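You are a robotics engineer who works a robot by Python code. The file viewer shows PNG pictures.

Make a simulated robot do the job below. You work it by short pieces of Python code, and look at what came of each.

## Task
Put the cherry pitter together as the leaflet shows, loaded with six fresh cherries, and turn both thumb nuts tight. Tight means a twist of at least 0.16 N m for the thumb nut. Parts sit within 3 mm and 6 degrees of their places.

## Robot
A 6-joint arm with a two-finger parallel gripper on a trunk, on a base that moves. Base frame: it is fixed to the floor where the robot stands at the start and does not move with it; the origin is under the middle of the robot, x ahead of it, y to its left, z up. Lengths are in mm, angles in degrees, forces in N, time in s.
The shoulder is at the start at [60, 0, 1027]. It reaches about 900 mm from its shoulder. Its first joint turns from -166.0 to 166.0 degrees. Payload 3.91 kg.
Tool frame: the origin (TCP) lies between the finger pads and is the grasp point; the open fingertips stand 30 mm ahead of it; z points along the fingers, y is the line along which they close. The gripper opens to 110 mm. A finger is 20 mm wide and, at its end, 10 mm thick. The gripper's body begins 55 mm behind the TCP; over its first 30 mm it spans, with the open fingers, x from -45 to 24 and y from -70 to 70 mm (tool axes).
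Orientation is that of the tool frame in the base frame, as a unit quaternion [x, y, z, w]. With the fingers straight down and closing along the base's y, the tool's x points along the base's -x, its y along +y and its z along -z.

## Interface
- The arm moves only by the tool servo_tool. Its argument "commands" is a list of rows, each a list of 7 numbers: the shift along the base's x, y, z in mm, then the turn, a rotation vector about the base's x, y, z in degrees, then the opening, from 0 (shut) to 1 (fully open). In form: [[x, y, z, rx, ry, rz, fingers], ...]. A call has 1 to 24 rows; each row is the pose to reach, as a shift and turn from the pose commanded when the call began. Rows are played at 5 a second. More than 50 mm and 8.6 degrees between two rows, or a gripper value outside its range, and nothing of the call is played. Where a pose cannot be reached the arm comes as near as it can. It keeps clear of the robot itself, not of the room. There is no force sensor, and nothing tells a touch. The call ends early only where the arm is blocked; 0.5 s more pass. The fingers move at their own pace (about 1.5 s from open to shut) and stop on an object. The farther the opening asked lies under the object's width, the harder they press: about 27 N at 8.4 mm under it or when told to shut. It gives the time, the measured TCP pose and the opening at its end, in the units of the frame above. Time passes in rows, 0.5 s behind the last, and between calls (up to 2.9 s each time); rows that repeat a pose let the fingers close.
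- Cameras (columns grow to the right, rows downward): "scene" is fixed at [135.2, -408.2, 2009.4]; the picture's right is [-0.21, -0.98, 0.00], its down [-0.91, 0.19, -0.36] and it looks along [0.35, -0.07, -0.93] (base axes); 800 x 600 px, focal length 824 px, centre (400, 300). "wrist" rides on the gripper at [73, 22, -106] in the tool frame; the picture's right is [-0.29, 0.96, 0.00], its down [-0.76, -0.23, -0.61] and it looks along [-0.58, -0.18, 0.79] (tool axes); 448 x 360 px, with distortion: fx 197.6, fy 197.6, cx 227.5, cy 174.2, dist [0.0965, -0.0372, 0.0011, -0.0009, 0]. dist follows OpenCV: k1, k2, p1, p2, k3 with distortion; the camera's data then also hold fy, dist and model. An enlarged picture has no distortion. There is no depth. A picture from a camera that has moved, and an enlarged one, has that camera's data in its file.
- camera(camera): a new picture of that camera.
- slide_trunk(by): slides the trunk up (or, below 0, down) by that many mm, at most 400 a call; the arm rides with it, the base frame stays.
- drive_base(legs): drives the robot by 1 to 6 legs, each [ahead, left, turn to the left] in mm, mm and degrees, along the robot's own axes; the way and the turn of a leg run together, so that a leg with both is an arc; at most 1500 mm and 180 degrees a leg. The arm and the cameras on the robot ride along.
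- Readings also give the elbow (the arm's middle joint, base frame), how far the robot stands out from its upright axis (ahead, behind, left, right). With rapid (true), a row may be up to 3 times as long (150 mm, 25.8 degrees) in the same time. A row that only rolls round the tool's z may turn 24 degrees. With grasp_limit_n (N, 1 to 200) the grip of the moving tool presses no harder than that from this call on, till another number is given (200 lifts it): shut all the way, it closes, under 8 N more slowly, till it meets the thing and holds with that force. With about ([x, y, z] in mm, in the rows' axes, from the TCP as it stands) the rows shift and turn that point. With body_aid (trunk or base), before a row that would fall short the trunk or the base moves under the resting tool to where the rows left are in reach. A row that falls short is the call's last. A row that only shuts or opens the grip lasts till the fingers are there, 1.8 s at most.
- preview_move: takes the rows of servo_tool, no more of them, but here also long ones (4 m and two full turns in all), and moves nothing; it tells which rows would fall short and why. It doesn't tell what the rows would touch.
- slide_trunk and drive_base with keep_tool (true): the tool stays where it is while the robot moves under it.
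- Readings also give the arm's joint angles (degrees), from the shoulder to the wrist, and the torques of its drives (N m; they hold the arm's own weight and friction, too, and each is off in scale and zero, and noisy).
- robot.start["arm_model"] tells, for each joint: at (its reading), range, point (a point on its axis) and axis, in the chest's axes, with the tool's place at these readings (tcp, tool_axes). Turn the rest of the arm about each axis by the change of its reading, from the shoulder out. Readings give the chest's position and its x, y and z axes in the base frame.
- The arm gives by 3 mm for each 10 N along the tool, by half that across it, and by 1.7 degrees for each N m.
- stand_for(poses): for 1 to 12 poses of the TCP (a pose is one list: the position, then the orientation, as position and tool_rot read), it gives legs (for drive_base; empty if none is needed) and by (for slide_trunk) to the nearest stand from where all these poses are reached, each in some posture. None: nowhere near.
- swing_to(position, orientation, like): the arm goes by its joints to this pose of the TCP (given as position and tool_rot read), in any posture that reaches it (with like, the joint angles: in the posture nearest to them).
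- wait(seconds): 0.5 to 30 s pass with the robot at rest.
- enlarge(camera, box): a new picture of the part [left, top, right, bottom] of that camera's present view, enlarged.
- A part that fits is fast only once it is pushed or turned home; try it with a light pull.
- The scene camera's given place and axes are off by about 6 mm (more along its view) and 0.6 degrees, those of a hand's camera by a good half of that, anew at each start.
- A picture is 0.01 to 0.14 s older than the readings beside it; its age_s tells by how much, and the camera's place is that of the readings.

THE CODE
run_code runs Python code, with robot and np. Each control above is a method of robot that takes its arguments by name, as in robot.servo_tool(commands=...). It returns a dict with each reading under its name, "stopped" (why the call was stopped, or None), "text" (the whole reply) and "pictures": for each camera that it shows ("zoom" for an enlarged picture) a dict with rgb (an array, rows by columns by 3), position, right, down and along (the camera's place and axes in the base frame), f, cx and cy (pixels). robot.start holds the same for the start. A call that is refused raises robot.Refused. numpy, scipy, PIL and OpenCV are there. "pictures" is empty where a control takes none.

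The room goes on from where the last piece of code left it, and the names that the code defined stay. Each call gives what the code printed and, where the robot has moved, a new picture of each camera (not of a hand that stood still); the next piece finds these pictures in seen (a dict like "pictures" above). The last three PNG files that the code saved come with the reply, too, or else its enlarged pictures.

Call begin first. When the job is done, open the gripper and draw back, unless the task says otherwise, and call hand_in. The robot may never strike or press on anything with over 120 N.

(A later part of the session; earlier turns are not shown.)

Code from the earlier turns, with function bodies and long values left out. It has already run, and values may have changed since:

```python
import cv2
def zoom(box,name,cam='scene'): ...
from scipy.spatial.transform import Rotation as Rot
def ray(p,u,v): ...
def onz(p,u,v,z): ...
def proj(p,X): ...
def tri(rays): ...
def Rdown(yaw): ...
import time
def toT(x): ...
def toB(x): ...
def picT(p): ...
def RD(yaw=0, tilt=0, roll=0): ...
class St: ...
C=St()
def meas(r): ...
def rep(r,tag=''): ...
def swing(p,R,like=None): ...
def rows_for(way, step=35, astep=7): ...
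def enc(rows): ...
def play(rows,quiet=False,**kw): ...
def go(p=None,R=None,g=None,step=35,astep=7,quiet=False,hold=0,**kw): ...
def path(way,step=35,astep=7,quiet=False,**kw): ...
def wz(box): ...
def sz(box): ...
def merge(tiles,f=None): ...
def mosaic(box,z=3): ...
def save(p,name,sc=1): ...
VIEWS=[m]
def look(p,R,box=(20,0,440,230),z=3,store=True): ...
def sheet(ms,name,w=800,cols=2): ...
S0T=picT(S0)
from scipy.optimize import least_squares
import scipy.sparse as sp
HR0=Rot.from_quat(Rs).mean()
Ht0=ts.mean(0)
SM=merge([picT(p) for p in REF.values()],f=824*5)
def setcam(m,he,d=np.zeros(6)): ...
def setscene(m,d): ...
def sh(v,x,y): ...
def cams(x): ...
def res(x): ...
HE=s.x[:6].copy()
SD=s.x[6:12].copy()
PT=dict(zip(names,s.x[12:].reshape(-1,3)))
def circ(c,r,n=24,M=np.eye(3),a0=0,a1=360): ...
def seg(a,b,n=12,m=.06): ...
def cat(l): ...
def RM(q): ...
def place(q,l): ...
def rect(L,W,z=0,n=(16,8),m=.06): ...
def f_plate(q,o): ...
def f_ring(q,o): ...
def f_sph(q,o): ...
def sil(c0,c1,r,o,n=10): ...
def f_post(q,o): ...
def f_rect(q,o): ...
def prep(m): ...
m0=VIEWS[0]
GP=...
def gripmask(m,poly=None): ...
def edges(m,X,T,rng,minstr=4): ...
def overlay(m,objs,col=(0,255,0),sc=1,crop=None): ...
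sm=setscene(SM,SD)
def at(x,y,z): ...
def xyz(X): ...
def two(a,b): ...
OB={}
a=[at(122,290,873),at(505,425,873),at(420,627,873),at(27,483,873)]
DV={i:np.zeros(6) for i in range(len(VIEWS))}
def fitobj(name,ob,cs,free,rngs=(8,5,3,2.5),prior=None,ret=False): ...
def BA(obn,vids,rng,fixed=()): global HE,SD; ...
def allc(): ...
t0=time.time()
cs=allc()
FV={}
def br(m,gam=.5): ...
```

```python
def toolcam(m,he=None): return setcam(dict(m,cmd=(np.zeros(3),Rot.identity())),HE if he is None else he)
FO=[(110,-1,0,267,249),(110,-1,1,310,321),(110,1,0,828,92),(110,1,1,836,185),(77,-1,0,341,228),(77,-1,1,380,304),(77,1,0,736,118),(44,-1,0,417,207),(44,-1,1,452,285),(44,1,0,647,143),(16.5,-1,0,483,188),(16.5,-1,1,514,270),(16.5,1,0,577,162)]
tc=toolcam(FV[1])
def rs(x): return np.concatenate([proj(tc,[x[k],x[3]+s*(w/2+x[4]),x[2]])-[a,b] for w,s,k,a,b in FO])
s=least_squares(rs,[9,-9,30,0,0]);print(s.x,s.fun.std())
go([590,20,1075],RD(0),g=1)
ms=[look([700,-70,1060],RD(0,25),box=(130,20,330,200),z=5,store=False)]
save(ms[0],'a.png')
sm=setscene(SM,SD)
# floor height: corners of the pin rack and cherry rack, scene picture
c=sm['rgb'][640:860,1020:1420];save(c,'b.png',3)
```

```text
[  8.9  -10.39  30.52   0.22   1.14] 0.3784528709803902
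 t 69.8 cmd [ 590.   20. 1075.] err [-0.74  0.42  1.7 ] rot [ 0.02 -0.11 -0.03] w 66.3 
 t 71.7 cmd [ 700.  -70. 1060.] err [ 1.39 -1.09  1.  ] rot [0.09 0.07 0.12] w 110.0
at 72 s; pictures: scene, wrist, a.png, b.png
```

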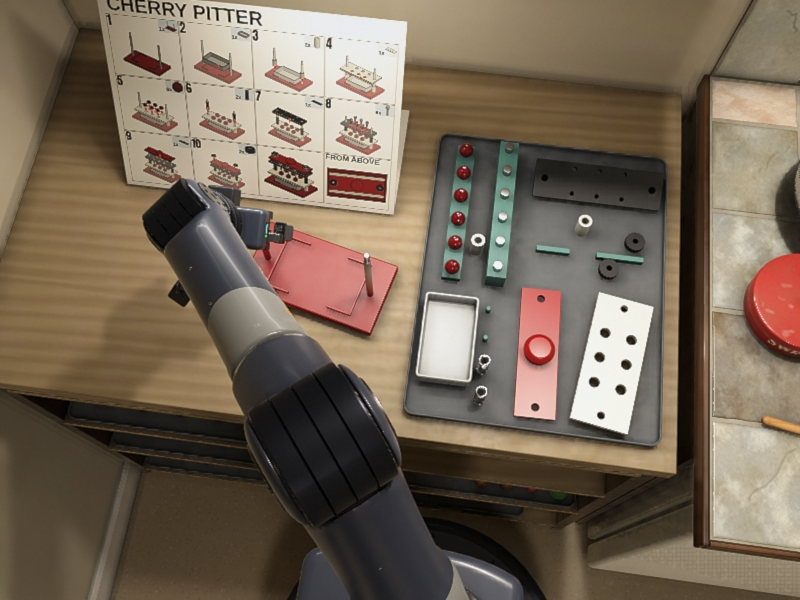

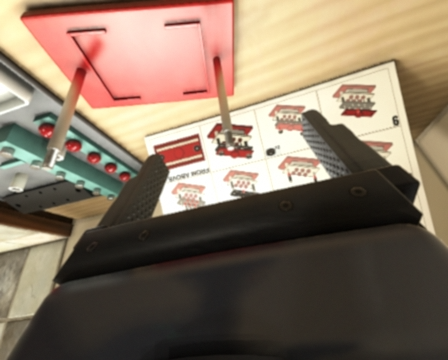

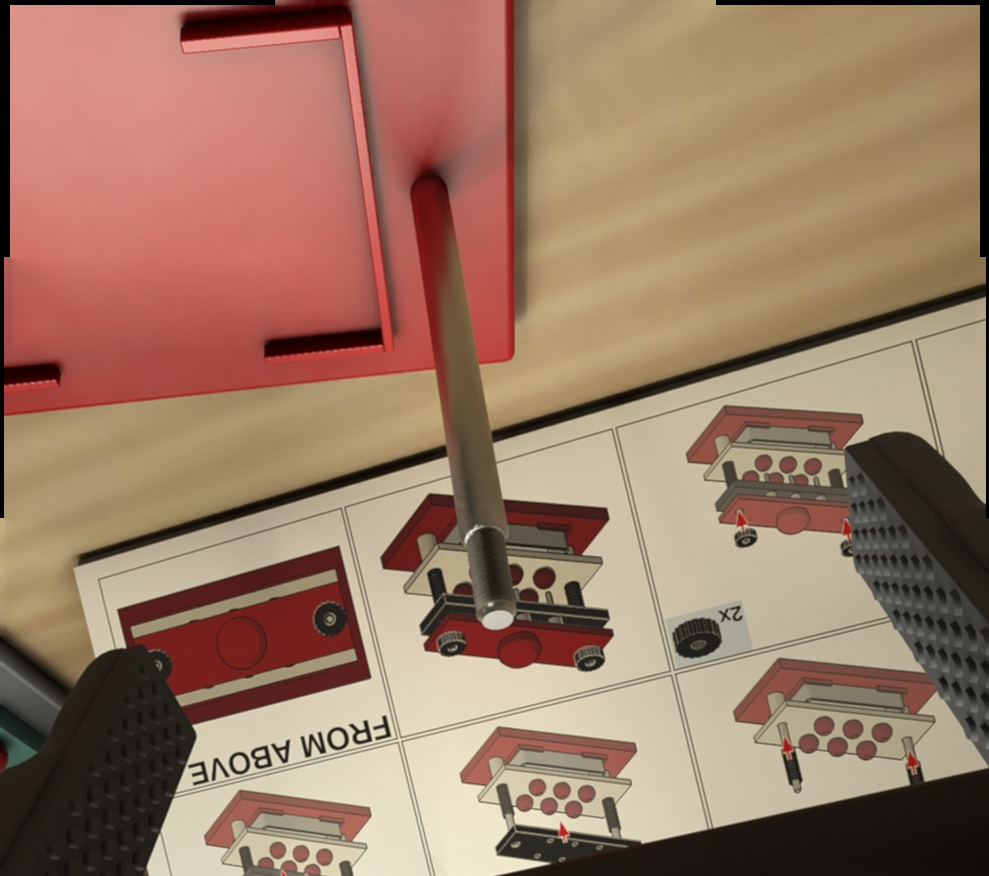

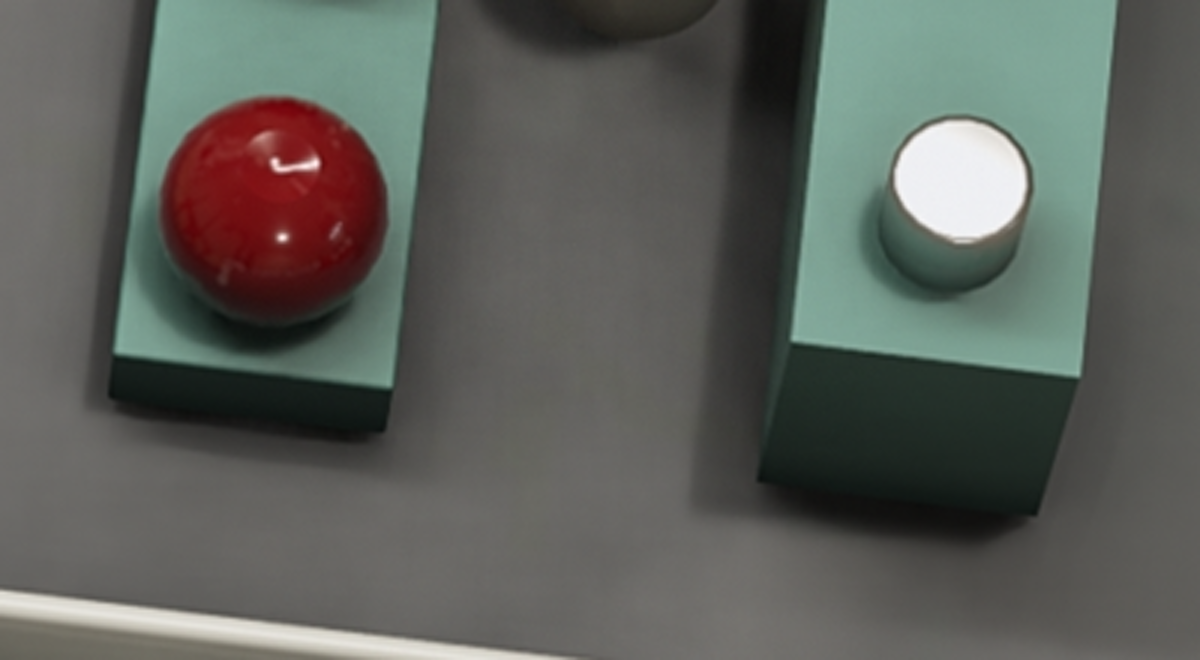

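```python
def bp(x,y): return (1020+(x+.5)/3-.5,640+(y+.5)/3-.5)
def zon(c,uv,xy):
    o,d=ray(c,*uv);t=(np.array(xy[:2])-o[:2])@d[:2]/(d[:2]@d[:2]);X=o+t*d;return round(X[2],2),round(np.linalg.norm(X[:2]-xy[:2]),2)
print('pin5 head bottom',zon(sm,bp(950,291),[759.06-6.75,-413.1]))
cs=allc()
OB2={}
OB2['prack']=(f_rect,dict(x=859.2,y=-413.6,z=899,yaw=-.3,L=232,W=28))
OB2['crack']=(f_rect,dict(x=859.3,y=-348.5,z=875,yaw=-.3,L=232,W=28))
for n in OB2: fitobj(n,OB2[n],cs,['x','y','z','yaw','L','W'],rngs=(10,6,4,3))
for n,t,b in(('prack',(792,343),(759,480)),('prack',(1081,378),(1036,515)),('crack',(114,353),(109,397)),('crack',(394,387),(385,431))):
    X=onz(sm,*bp(*t),OB2[n][1]['z']);print(n,X,zon(sm,bp(*b),X))
c=setcam(ms[0],HE)
print('post top',zon(c,(497,619),[741.6,-73.6]),'shoulder',zon(c,(487,539),[741.6,-73.6]),'foot',zon(c,(428,184),[741.6,-73.6]))
def f_guide(q,o):
    a,b,l=q['L']/2,q['W']/2,q['l'];L=[]
    for s in(-1,1):
        L.append(seg([s*a,-b,0],[s*a,b,0],14))
        for t in(-1,1): L.append(seg([s*a,t*b,0],[s*(a-l),t*b,0],6,.15))
    return place(q,L)
OB2['gin']=(f_guide,dict(x=722.3,y=-153.4,z=882,yaw=76.43,L=128,W=80.5,l=28))
OB2['gout']=(f_guide,dict(x=722.3,y=-153.4,z=882,yaw=76.43,L=134,W=86.5,l=28))
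for n in('gin','gout'): fitobj(n,OB2[n],cs,['x','y','z','yaw','L','W'],rngs=(4,3,2))
save(overlay(sm,OB2.values())[430:1080,30:880],'a.png',1.5)
save(overlay(sm,[OB['dish']])[810:1330,900:1400],'b.png',2)
```

```text
pin5 head bottom (np.float64(898.99), np.float64(0.79))
prack {'x': 859.15, 'y': -413.65, 'z': 899.09, 'yaw': -0.28, 'L': 228.7, 'W': 28.14} n 269 med 0.15 in 0.97
crack {'x': 859.61, 'y': -348.55, 'z': 874.62, 'yaw': -0.26, 'L': 228.51, 'W': 27.71} n 354 med 0.25 in 0.85
prack [ 744.7  -399.19  899.09] (np.float64(864.23), np.float64(0.15))
prack [ 744.67 -427.23  899.09] (np.float64(863.75), np.float64(0.23))
crack [ 745.54 -334.22  874.62] (np.float64(863.35), np.float64(0.03))
crack [ 745.51 -362.06  874.62] (np.float64(863.22), np.float64(0.12))
post top (np.float64(1014.97), np.float64(0.24)) shoulder (np.float64(994.97), np.float64(0.82)) foot (np.float64(873.84), np.float64(0.55))
gin {'x': 722.64, 'y': -154.16, 'z': 881.37, 'yaw': 76.34, 'L': 129.42, 'W': 80.78, 'l': 28.0} n 361 med 0.32 in 0.79
gout {'x': 722.78, 'y': -153.48, 'z': 881.23, 'yaw': 76.46, 'L': 135.38, 'W': 85.44, 'l': 28.0} n 368 med 0.31 in 0.95
at 72 s; pictures: a.png, b.png
```

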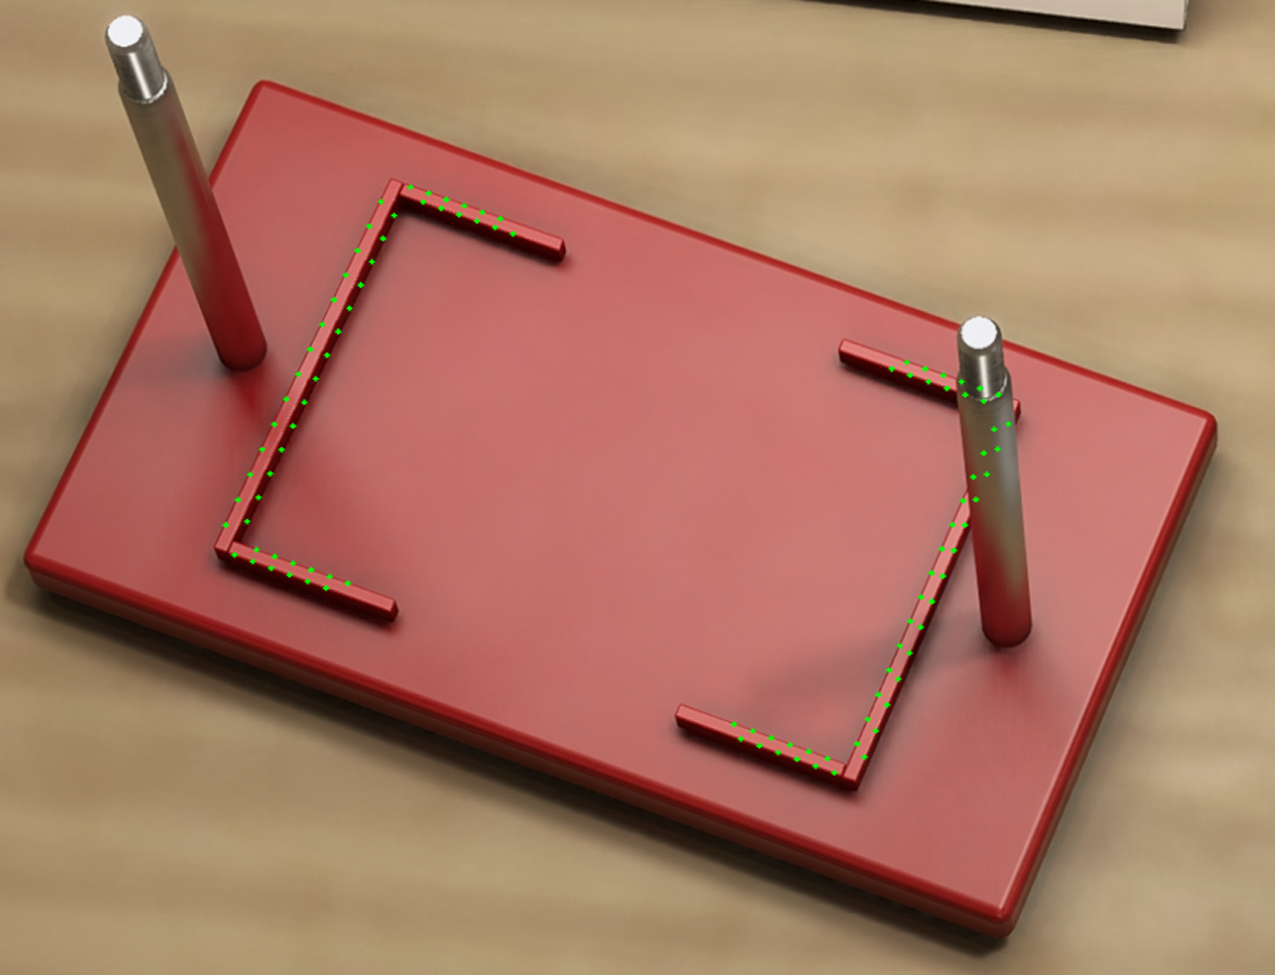

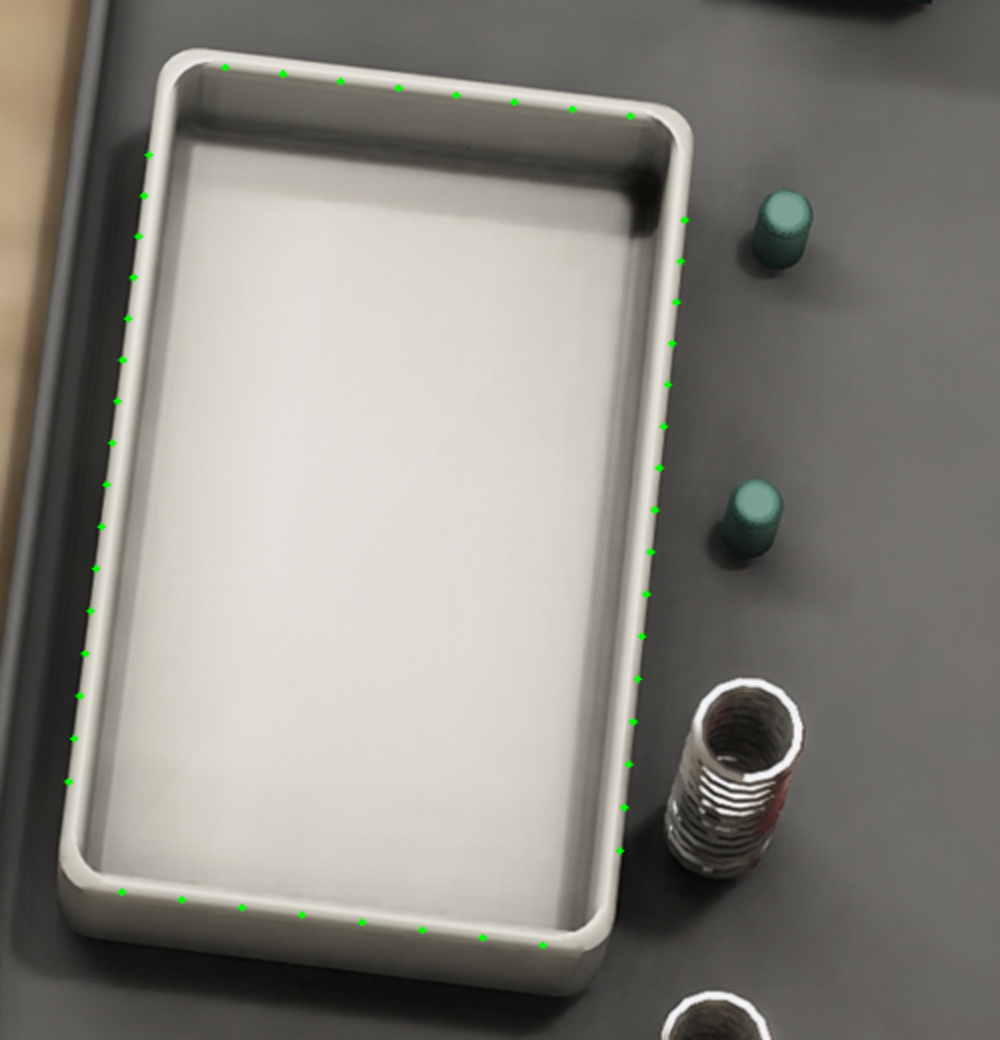

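```python
go([640,-150,1150],RD(0),g=.8)
Rs=Rot.from_euler('x',80,degrees=True)*RD(0)
Rs=Rot.from_euler('y',-22,degrees=True)*Rs
go([680,-230,1200],Rs);print(C.r['joint angles'])
def scam(p): return setscene(p,SD)
def szat(X,w=150):
    a=proj(setscene(S0T,SD),X);x0=np.clip(a[0]-w/2,0,800-w);y0=np.clip(a[1]-w*3/8,0,600-w*.75);return scam(sz([x0,y0,x0+w,y0+w*.75]))
def toolgrid(c,ax,rng1,rng2,off=0,gam=.6):
    im=br(c,gam).copy()
    def P3(a,z): 
        X=np.zeros(3);X[ax]=a;X[1-ax]=off;X[2]=z;return tuple(int(v) for v in np.round(proj(c,C.p+C.R.apply(X))))
    for a in rng1:
        cv2.line(im,P3(a,rng2[0]),P3(a,rng2[-1]),(255,255,0),1);cv2.putText(im,str(a),P3(a,rng2[-1]+12),0,.4,(0,0,255),1)
    for z in rng2:
        cv2.line(im,P3(rng1[0],z),P3(rng1[-1],z),(255,255,0),1);cv2.putText(im,str(z),P3(rng1[-1]+8,z),0,.4,(0,0,255),1)
    return im
c=szat(C.p+C.R.apply([20,0,-70]),300);save(toolgrid(c,0,range(-60,121,20),range(-160,41,20),22),'a.png',1.5)
go(None,Rs*Rot.from_euler('z',90,degrees=True));print(C.r['joint angles'])
c=szat(C.p+C.R.apply([20,0,-70]),330);save(toolgrid(c,1,range(-80,81,20),range(-160,41,20),50),'b.png',1.5)
```

```text
t 72.9 cmd [ 640. -150. 1150.] err [ 0.42 -1.73  1.8 ] rot [0.34 0.06 0.09] w 88.0 
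 t 76.5 cmd [ 680. -230. 1200.] err [ 1.49  0.77 -1.  ] rot [-0.02  0.16  0.05] w 88.0 
[6.5, 27.9, 0.0, 89.3, 80.3, 88.6, -49.5]
 t 79.5 cmd [ 680. -230. 1200.] err [0.14 0.09 0.3 ] rot [0.04 0.17 0.29] w 88.0 
[6.5, 27.9, 0.0, 89.3, 80.4, 88.8, 40.5]
at 80 s; pictures: scene, wrist, a.png, b.png
```

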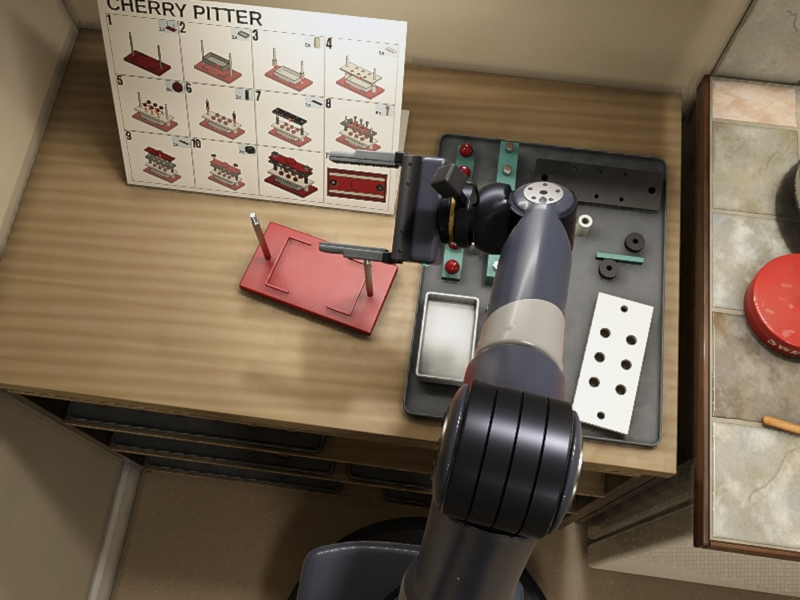

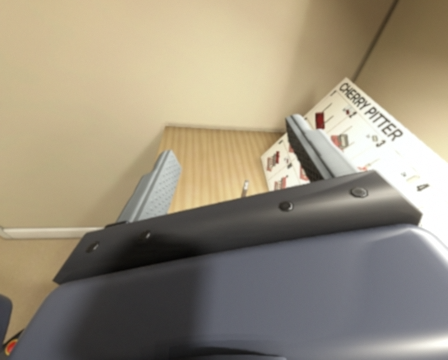

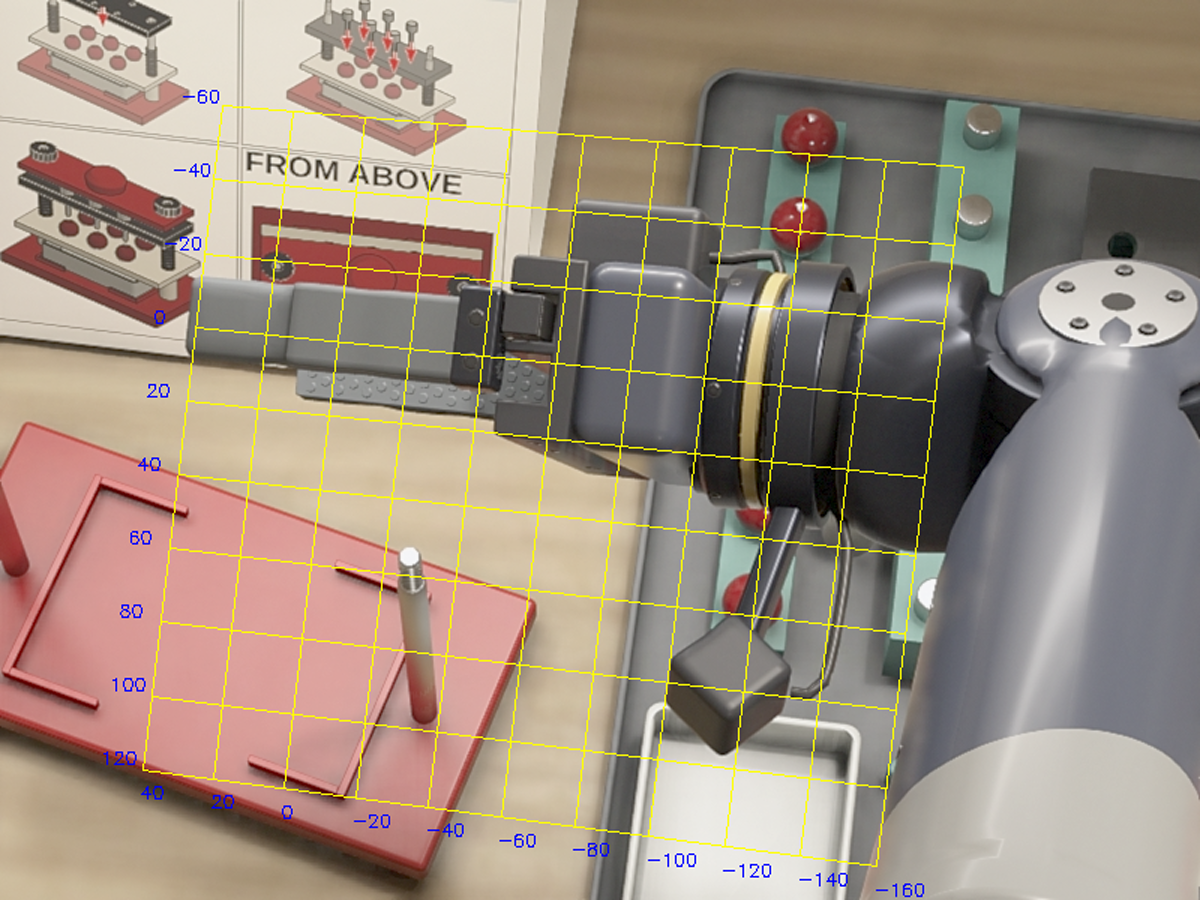

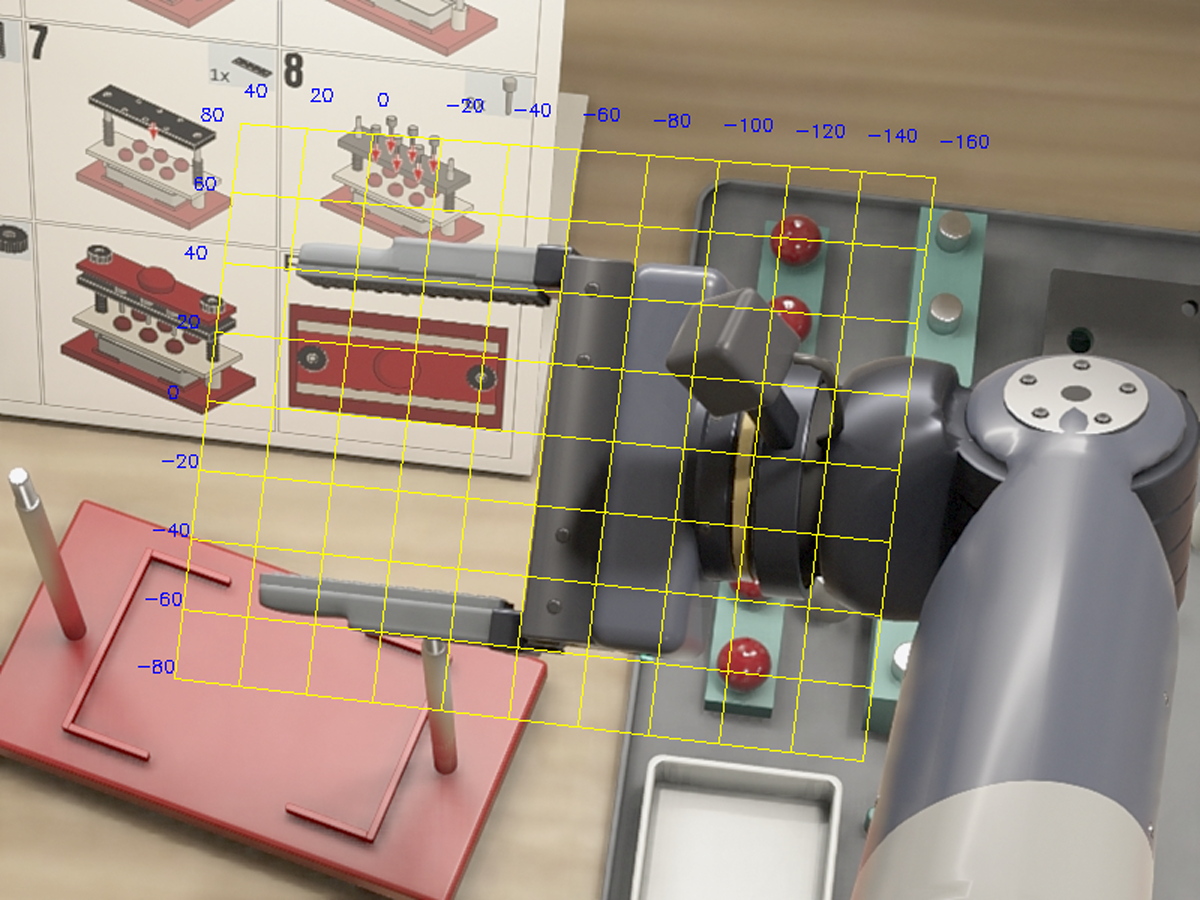

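```python
go([650,-330,1150],RD(0),g=92/110)
def f_dish(q,o): return place(q,rect(q['L'],q['W'],m=.12)+rect(q['L']-2*q['t'],q['W']-2*q['t'],m=.12))
OB['dish']=(f_dish,dict(x=649.3,y=-353.7,z=889.4,yaw=0,rx=0,ry=0,L=127.6,W=77.8,t=2.4))
fitobj('dish',OB['dish'],allc(),['x','y','z','yaw','L','W','t'],rngs=(3,2.5,2))
# finger + body mask for any opening
def hull(c,P): return cv2.convexHull(proj(c,np.array(P,float)).astype(np.int32))
def handmask(m,w=None):
    prep(m);tc=toolcam(m);w=C.w if w is None else w;mk=np.zeros(m['bad'].shape,np.uint8)
    for s in(-1,1):
        P=[[x,s*(w/2+y),z] for x in(-12,11) for y,z in((-1,32),(11,32),(-1,-56),(16,-56),(15,6))]
        cv2.fillConvexPoly(mk,hull(tc,P),1)
    B=(np.array([(-300,775),(385,618),(895,505),(1075,470),(1100,472),(1160,522),(1160,1500),(-300,1500)],float)-[m0['cx'],m0['cy']])/m0['f']
    cv2.fillPoly(mk,[(B*m['f']+[m['cx'],m['cy']]).astype(np.int32)],1)
    m['bad']=m['bad']|(mk>0);return m
def shot(box=(20,0,440,230),z=3): 
    m=mosaic(box,z);m['w']=C.w;m['ja']=C.r['joint angles'];return handmask(m)
def locate(m,obs,rngs=(6,4,2.5,2),sig=(.7,.15),quiet=False):
    d=np.zeros(6)
    for rng in rngs:
        c=setcam(m,HE,d);D=[]
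        for f,q in obs:
            X,T=f(q,c['position']);i,e,n=edges(c,X,T,rng)
            if len(i)>3: D.append((X[i],e,n))
        X,e,n=[np.concatenate(a) for a in zip(*D)];cc=max(.4,rng/6)
        def rs(x):
            r=((proj(setcam(m,HE,x),X)-e)*n).sum(1)
            return np.r_[np.sign(r)*cc*np.sqrt(np.log1p((r/cc)**2)),x/np.repeat(sig,3)]
        s=least_squares(rs,d);d=s.x
    r=((proj(setcam(m,HE,d),X)-e)*n).sum(1);m['dv']=d
    if not quiet: print('locate',d,'n',len(r),'med',np.median(abs(r)).round(2),'in',np.mean(abs(r)<1).round(2))
    return setcam(m,HE,d)
def obs(*names): return [OB[n] if n in OB else OB2[n] for n in names]
go([649.3,-353.7,960],RD(0))
m=shot();c=locate(m,obs('red','white','dish','base','crack','prack','ch5','s1','s2'))
save(overlay(c,obs('red','white','dish','base','crack','prack','ch5','s1','s2')),'a.png')
```

```text
t 82.9 cmd [ 650. -330. 1150.] err [-0.68 -0.23  0.9 ] rot [-0.15  0.21 -0.03] w 92.1 
dish {'x': 649.36, 'y': -353.74, 'z': 889.23, 'yaw': 0.01, 'rx': 0.0, 'ry': 0.0, 'L': 127.7, 'W': 77.72, 't': 2.44} n 716 med 0.26 in 0.92
 t 85.0 cmd [ 649.3 -353.7  960. ] err [-0.87 -0.13  0.4 ] rot [-0.11 -0.02 -0.14] w 92.1 
locate [-0.47  0.02 -0.23 -0.05 -0.11 -0.1 ] n 312 med 0.2 in 0.93
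at 85 s; pictures: scene, wrist, a.png
```

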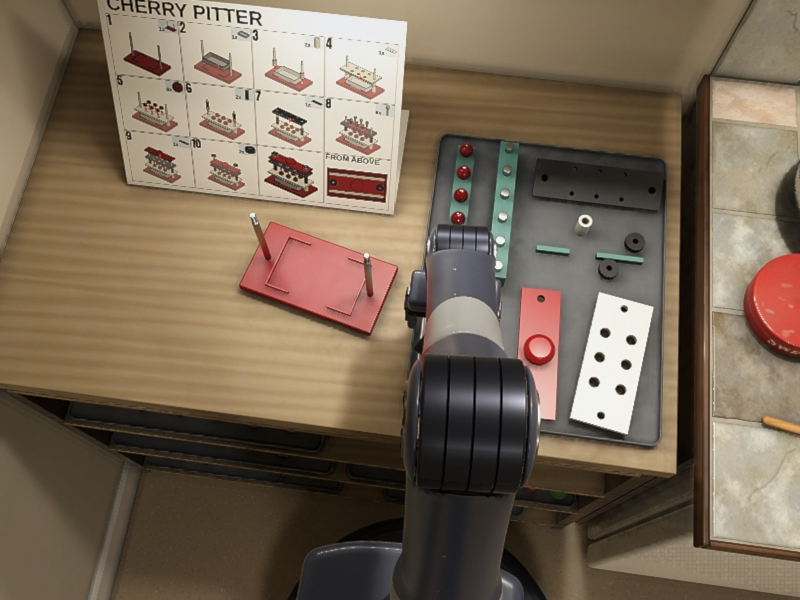

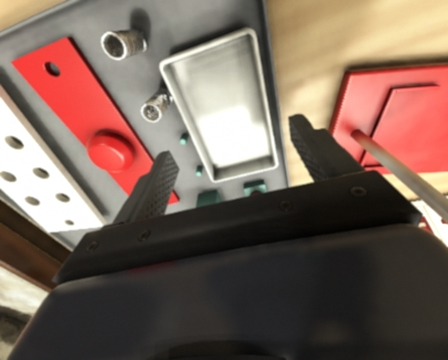

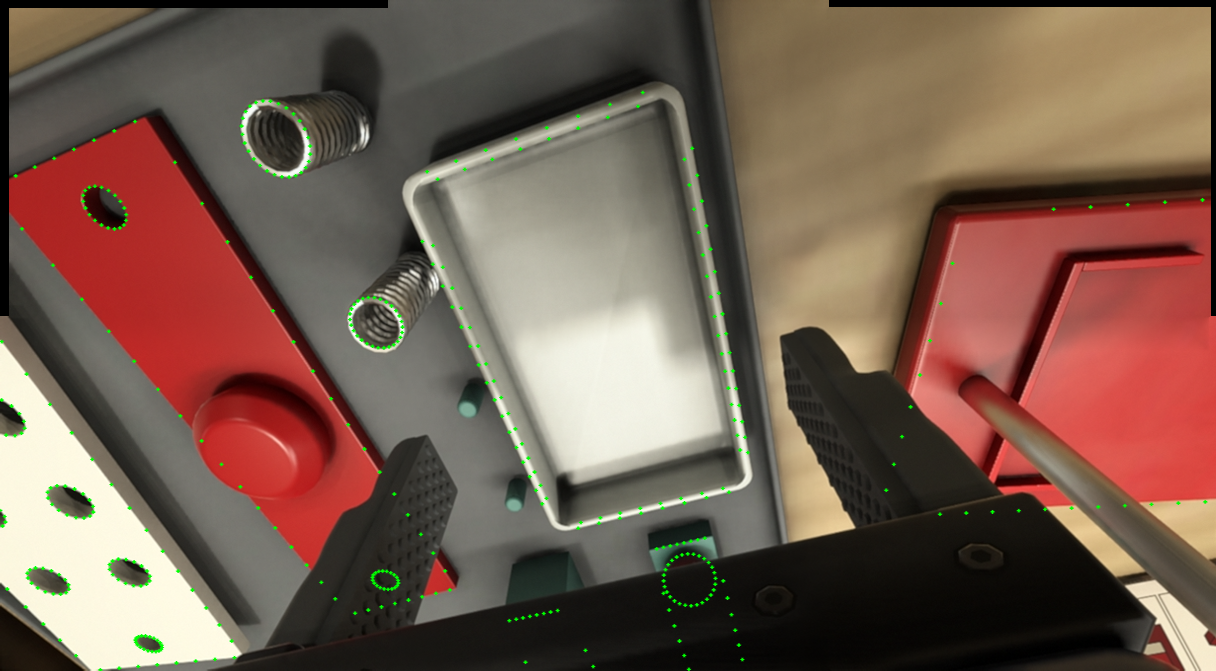

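```python
pg,e=tri([ray(c,468,408),ray(sm,900+758/2,810+501/2)]);print(pg,e)
ztip=max(879.5,pg[2]+2.5)
go(g=87/110)
go([649.3,-353.7,ztip+30],step=12)
go(g=0,grasp_limit_n=15,hold=2)
m=shot();c=locate(m,obs('red','base','s1','s2'))
def inhand(m,ob,free,name='held',c=None,rngs=(6,4,2.5,2),prior=None):
    # ob in world (commanded-pose frame); returns pose of the part in the tool frame
    c=c or setcam(m,HE);fitobj(name,ob,[c],free,rngs,prior)
    return topart(m,ob[1],c)
def toolof(c):
    Rc=Rot.from_matrix(np.stack([c['right'],c['down'],c['along']],1));R=Rc*(HR0*Rot.from_rotvec(np.radians(HE[3:]))).inv()
    return c['position']-R.apply(Ht0+HE[:3]),R
def topart(m,q,c):
    p,R=toolof(c);return R.inv().apply(np.array([q['x'],q['y'],q['z']])-p),R.inv()*Rot.from_matrix(RM(q))
def heldq(q,G,p=None,R=None):
    p=C.p if p is None else p;R=C.R if R is None else R
    e=(R*G[1]).as_euler('xyz',degrees=True);return dict(q,**xyz(p+R.apply(G[0])),rx=e[0],ry=e[1],yaw=e[2])
def toolfor(G,X,Rp):
    R=Rp*G[1].inv();return np.asarray(X,float)-R.apply(G[0]),R
def showG(G): print('in hand',G[0],(Rot.from_quat([0,1,0,0])*G[1]).as_euler('xyz',degrees=True))
q=dict(OB['dish'][1]);G=inhand(m,(f_dish,q),['x','y','z','yaw','rx','ry'],c=c);showG(G)
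save(overlay(c,[(f_dish,q)]),'a.png')
```

```text
[ 659.55 -408.15  874.28] [0.1, 0.1]
 t 85.6 cmd [ 649.3 -353.7  960. ] err [ 0.52 -0.18  2.3 ] rot [-0.23 -0.04 -0.14] w 86.9 
 t 87.0 cmd [ 649.3 -353.7  909.5] err [ 0.25  1.53 -0.2 ] rot [-0.23 -0.04 -0.14] w 86.9 
 t 88.4 cmd [ 649.3 -353.7  909.5] err [ 0.29  0.8  -0.9 ] rot [-0.25  0.07 -0.14] w 77.7 
locate [-0.16 -0.08 -0.04  0.11 -0.    0.01] n 69 med 0.67 in 0.58
held {'x': 649.48, 'y': -353.61, 'z': 891.44, 'yaw': 0.08, 'rx': 2.22, 'ry': 0.07, 'L': 127.7, 'W': 77.72, 't': 2.44} n 50 med 0.12 in 0.96
in hand [-0.35  0.13 18.02] [2.11 0.08 0.07]
at 88 s; pictures: scene, wrist, a.png
```

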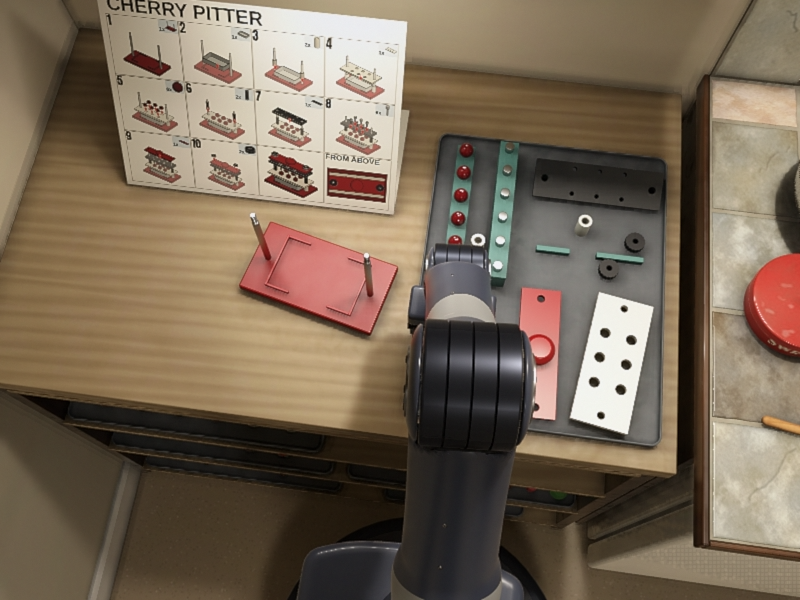

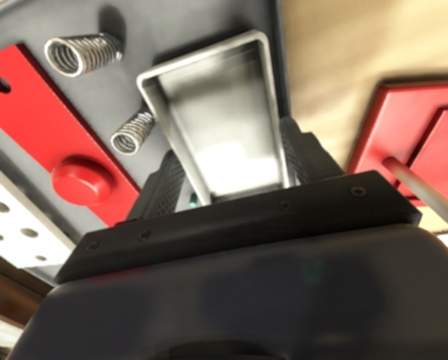

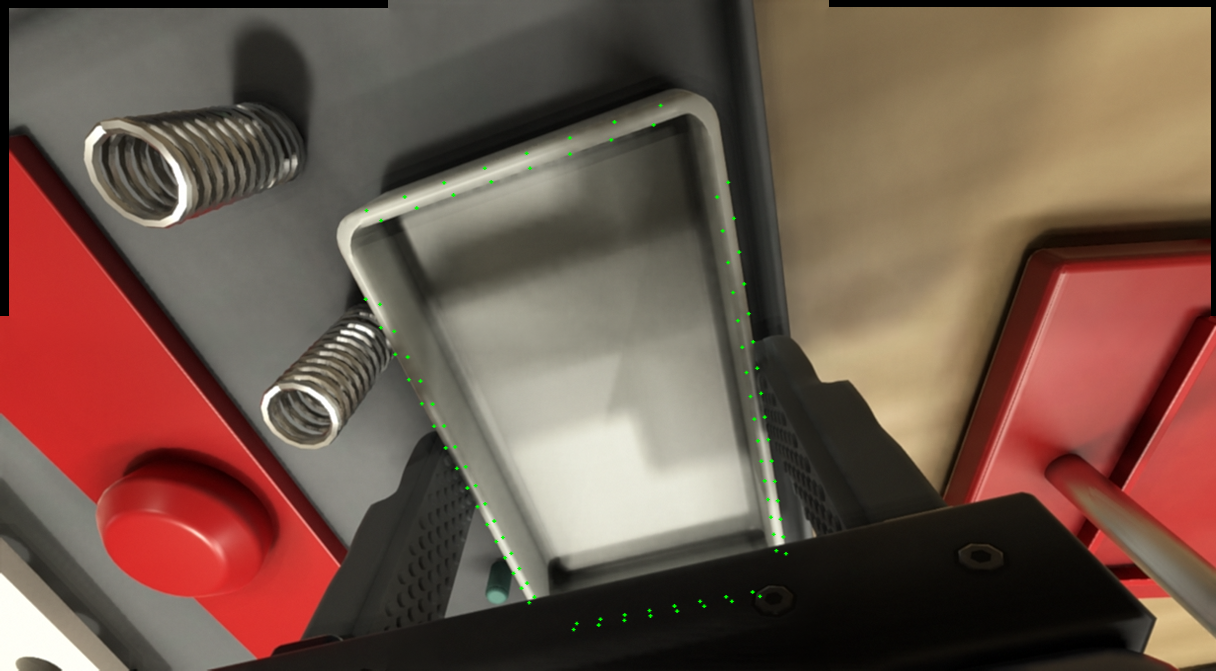

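```python
G=topart(m,OB['dish'][1],c);showG(G);mgrip=m
PL=np.array([OB['pL'][1][k] for k in'xy']);PR=np.array([OB['pR'][1][k] for k in'xy'])
BC=(PL+PR)/2;BY=np.degrees(np.arctan2(*(PL-PR)[::-1]));print(BC,BY,np.linalg.norm(PL-PR))
def Rz(a): return Rot.from_euler('z',a,degrees=True)
go(C.p+[0,0,15],step=5)
go([649.3,-353.7,1085],step=25)
p,R=toolfor(G,[*BC,876.5+25.5],Rz(BY));print(p)
go([p[0],p[1],1085],R,step=25)
go(p+[0,0,20],step=20)
m=shot();c=locate(m,obs('base','gout','pL','pR'))
save(overlay(c,obs('base','gout','pL','pR')+[(f_dish,heldq(OB['dish'][1],G,*toolof(c)))]),'a.png')
```

```text
in hand [-0.22 -0.   20.23] [-0.11  0.   -0.  ]
[ 722.37 -153.39] 76.43819789078088 164.1353086588093
 t 89.3 cmd [ 649.3 -353.7  924.5] err [-0.12  1.08  0.8 ] rot [-0.25  0.07 -0.14] w 77.7 
 t 91.3 cmd [ 649.3 -353.7 1085. ] err [ 0.76 -1.16  1.4 ] rot [-0.25  0.07 -0.14] w 77.7 
[ 722.35 -153.62  922.23]
 t 94.5 cmd [ 722.35 -153.62 1085.  ] err [ 0.45 -0.24 -0.4 ] rot [ 0.21 -0.01 -0.11] w 77.7 
 t 96.7 cmd [ 722.35 -153.62  942.23] err [-0.19  0.39 -1.43] rot [ 0.2   0.15 -0.11] w 77.7 
locate [-0.05 -0.06 -0.01  0.08  0.04 -0.04] n 57 med 0.16 in 0.82
at 97 s; pictures: scene, wrist, a.png
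```

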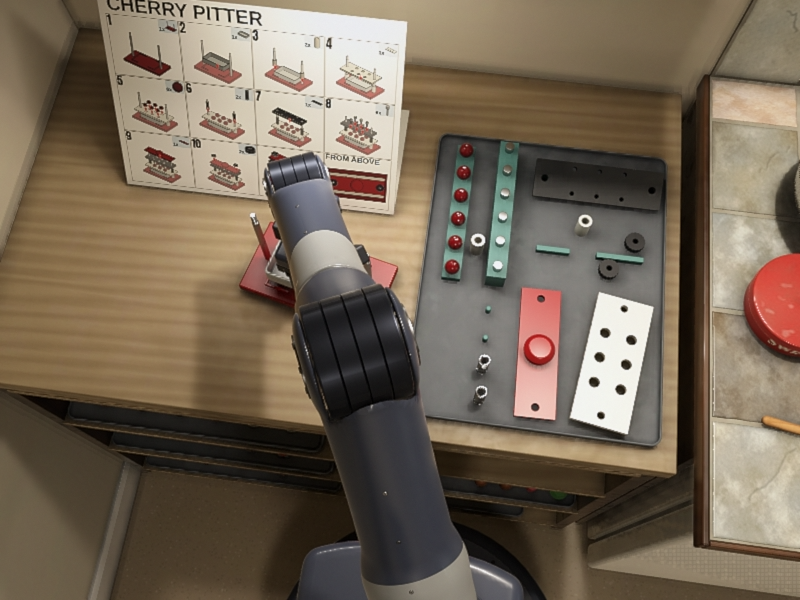

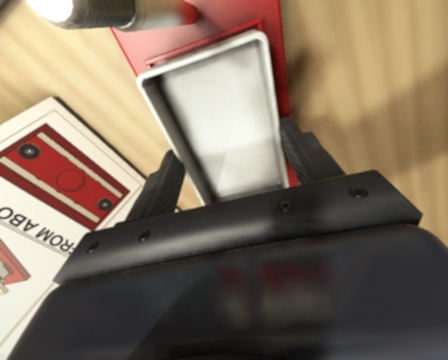

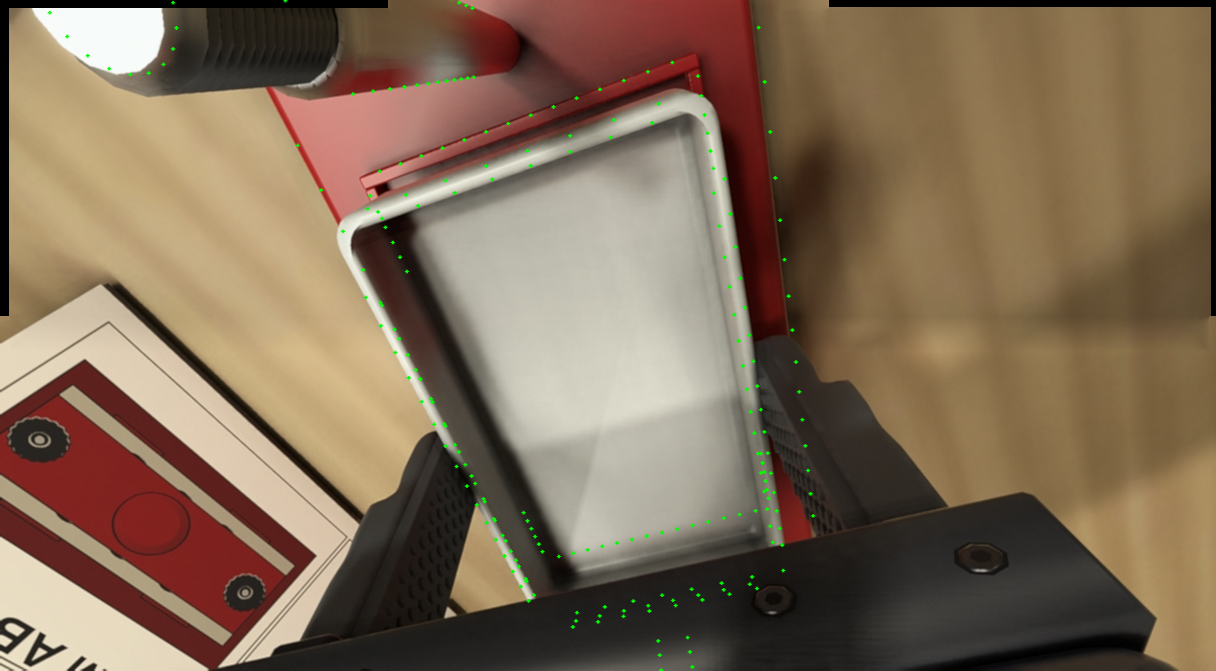

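```python
def tq(): print('   tq',C.r['joint torques'])
for dz in(7,3,0):
    go(p+[0,0,dz],step=3);tq()
m=shot((20,0,440,120));c=locate(m,obs('base','gout','pR'))
go(g=90/110,hold=1)
go(C.p+[0,0,40],step=10)
go([*BC,1070],step=25)
ms=[shot()]
go([*BC,1070],RD(10));ms.append(shot())
cc=[locate(m,obs('base','pL','pR')) for m in ms]
q=dict(OB['dish'][1],x=BC[0],y=BC[1],z=902,yaw=BY);OB['dish']=(f_dish,q)
fitobj('dish',OB['dish'],cc,['x','y','z','yaw','rx','ry'],rngs=(4,3,2))
sheet([overlay(c,obs('dish','pL','pR')) for c in cc],'a.png',w=1216,cols=1)
```

```text
t 97.9 cmd [ 722.35 -153.62  929.23] err [ 0.2  -0.43 -0.63] rot [ 0.21 -0.01 -0.11] w 77.7 
   tq [0.0, -18.72, 1.02, -5.75, 0.02, -0.02, -0.06]
 t 98.5 cmd [ 722.35 -153.62  925.23] err [ 0.46 -0.87 -0.13] rot [ 0.12  0.22 -0.11] w 77.7 
   tq [0.25, -19.28, 1.04, -5.52, 0.0, -0.06, -0.08]
 t 99.1 cmd [ 722.35 -153.62  922.23] err [-0.77 -0.98 -0.73] rot [ 0.13  0.06 -0.11] w 77.7 
   tq [0.45, -18.59, 0.69, -5.23, -0.08, -0.07, -0.04]
locate [ 0.08 -0.01  0.09  0.07 -0.04 -0.09] n 39 med 0.1 in 0.92
 t 99.8 cmd [ 722.35 -153.62  922.23] err [-0.22  0.48 -0.03] rot [ 0.13  0.06 -0.01] w 90.8 
 t 101.1 cmd [ 722.35 -153.62  962.23] err [-0.17 -1.19  0.07] rot [ 0.13  0.06 -0.01] w 90.8 
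 t 102.6 cmd [ 722.37 -153.39 1070.  ] err [-0.71  0.1   0.8 ] rot [ 0.13  0.06 -0.01] w 90.8 
 t 105.0 cmd [ 722.37 -153.39 1070.  ] err [ 0.35 -1.12 -0.3 ] rot [-0.05 -0.25  0.14] w 90.8 
locate [ 0.82  0.32  0.07  0.1   0.17 -0.08] n 107 med 0.29 in 0.82
locate [ 0.18  0.2  -0.39  0.1  -0.09  0.17] n 94 med 0.32 in 0.93
dish {'x': 722.08, 'y': -153.82, 'z': 902.49, 'yaw': 76.22, 'rx': -0.19, 'ry': 0.32, 'L': 127.7, 'W': 77.72, 't': 2.44} n 198 med 0.36 in 0.92
at 105 s; pictures: scene, wrist, a.png
```

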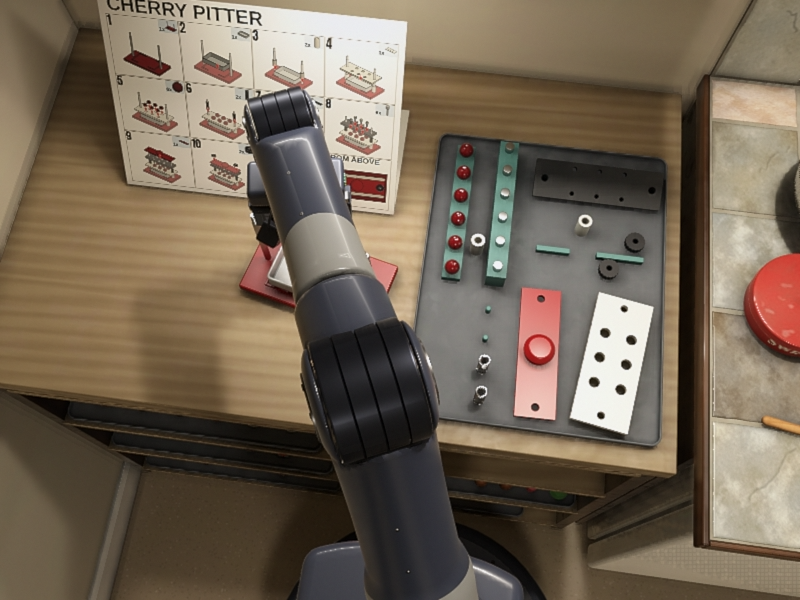

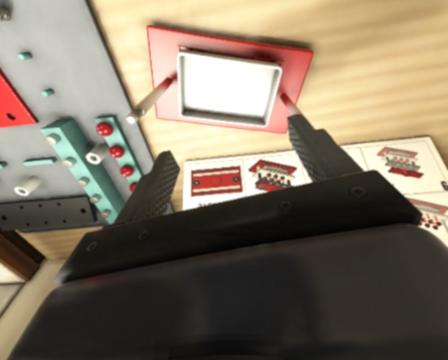

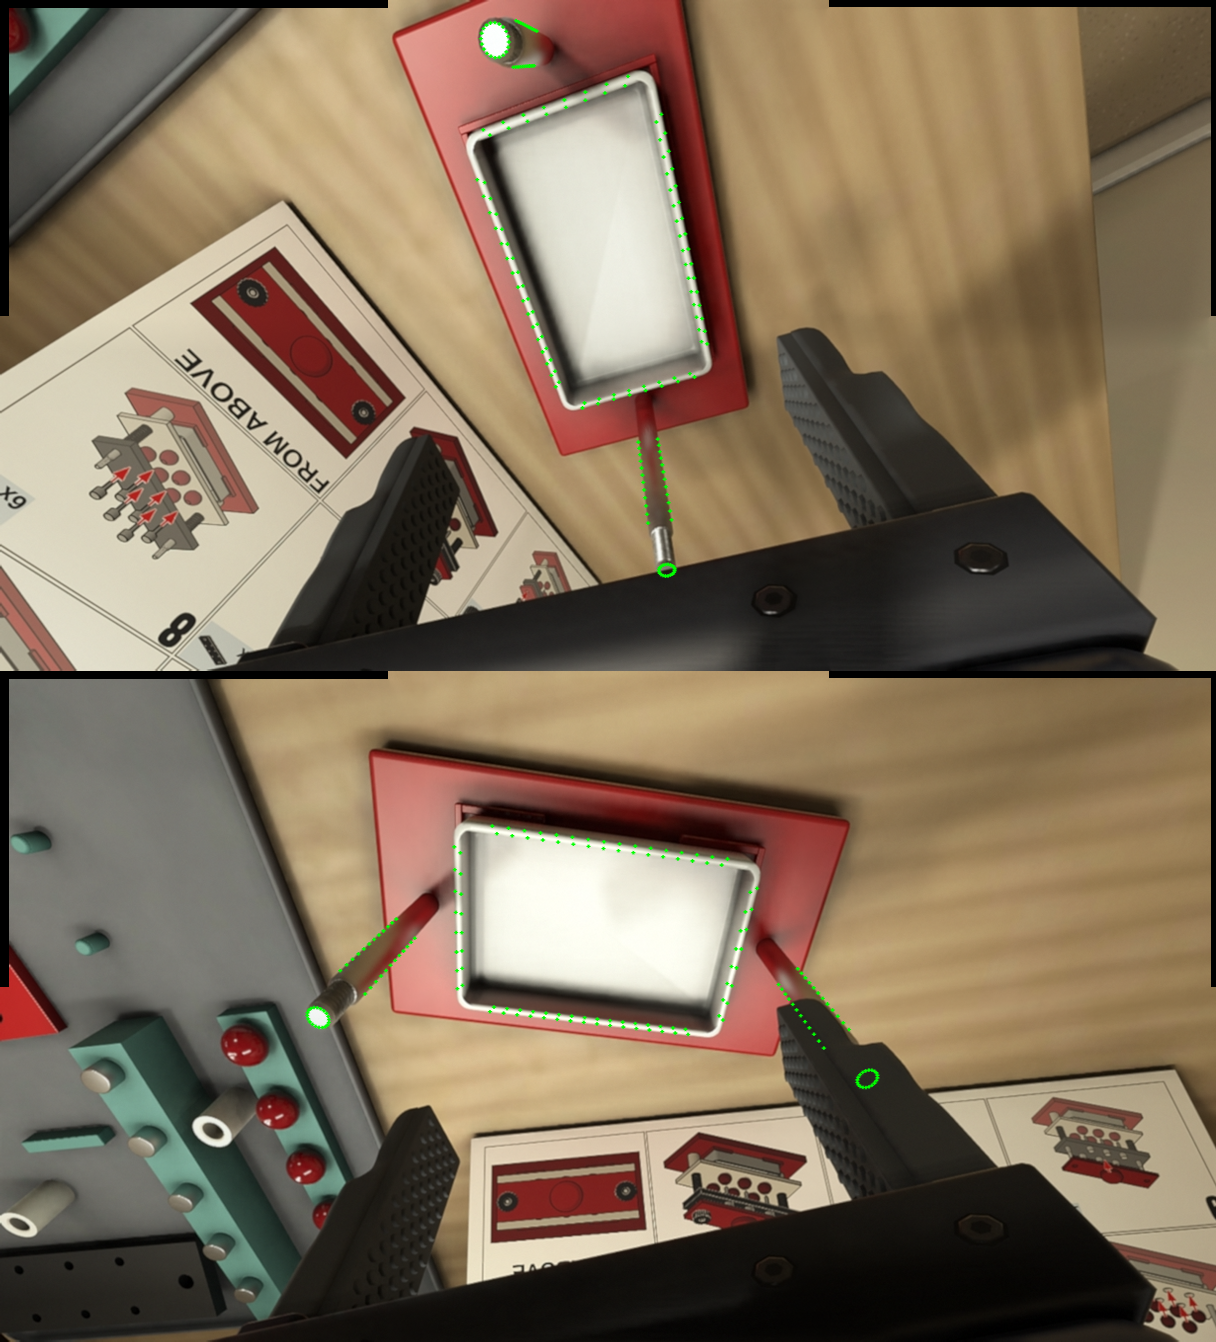

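```python
def O3(n): q=(OB[n] if n in OB else OB2[n])[1];return np.array([q['x'],q['y'],q['z']])
def tcp_for(X,R,zt,xt=0): return np.asarray(X,float)-R.apply([xt,0,zt])
def f_tube(q,o):
    c=np.array([q['x'],q['y'],q['z']]);M=RM(q);ax=M[:,2]
    l=[circ(c,q['r'],28,M)]
    if 'r2' in q: l.append(circ(c,q['r2'],20,M))
    if q.get('h',0)>0: l+=sil(c,c-ax*q['h'],q['r'],o,8)
    return cat(l)
Rg=RD(90,-26)
p=tcp_for(O3('sp1')-[0,0,9],Rg,21);print(p)
go([740,-330,1085],RD(50),g=34/110)
go([p[0],p[1],1040],Rg)
go(p+[0,0,40],step=20)
m=shot((90,0,380,230),4);c=locate(m,obs('prack','crack','ch3','ch4','ch5','pin3','pin4','pin5','sp1','red'))
save(overlay(c,obs('prack','crack','ch3','ch4','ch5','pin3','pin4','pin5','sp1')),'a.png')
```

```text
[ 801.37 -372.29  906.79]
 t 106.7 cmd [ 740. -330. 1085.] err [0.08 0.03 0.9 ] rot [-0.25 -0.04  0.05] w 50.8 
 t 108.9 cmd [ 801.37 -372.29 1040.  ] err [0.4  0.49 0.1 ] rot [-0.13  0.15  0.04] w 34.4 
 t 110.4 cmd [ 801.37 -372.29  946.79] err [ 1.6  -1.43  0.91] rot [-0.1  -0.01  0.07] w 34.4 
locate [ 1.44 -0.98 -0.67 -0.23  0.02 -0.08] n 254 med 0.32 in 0.94
at 110 s; pictures: scene, wrist, a.png
```

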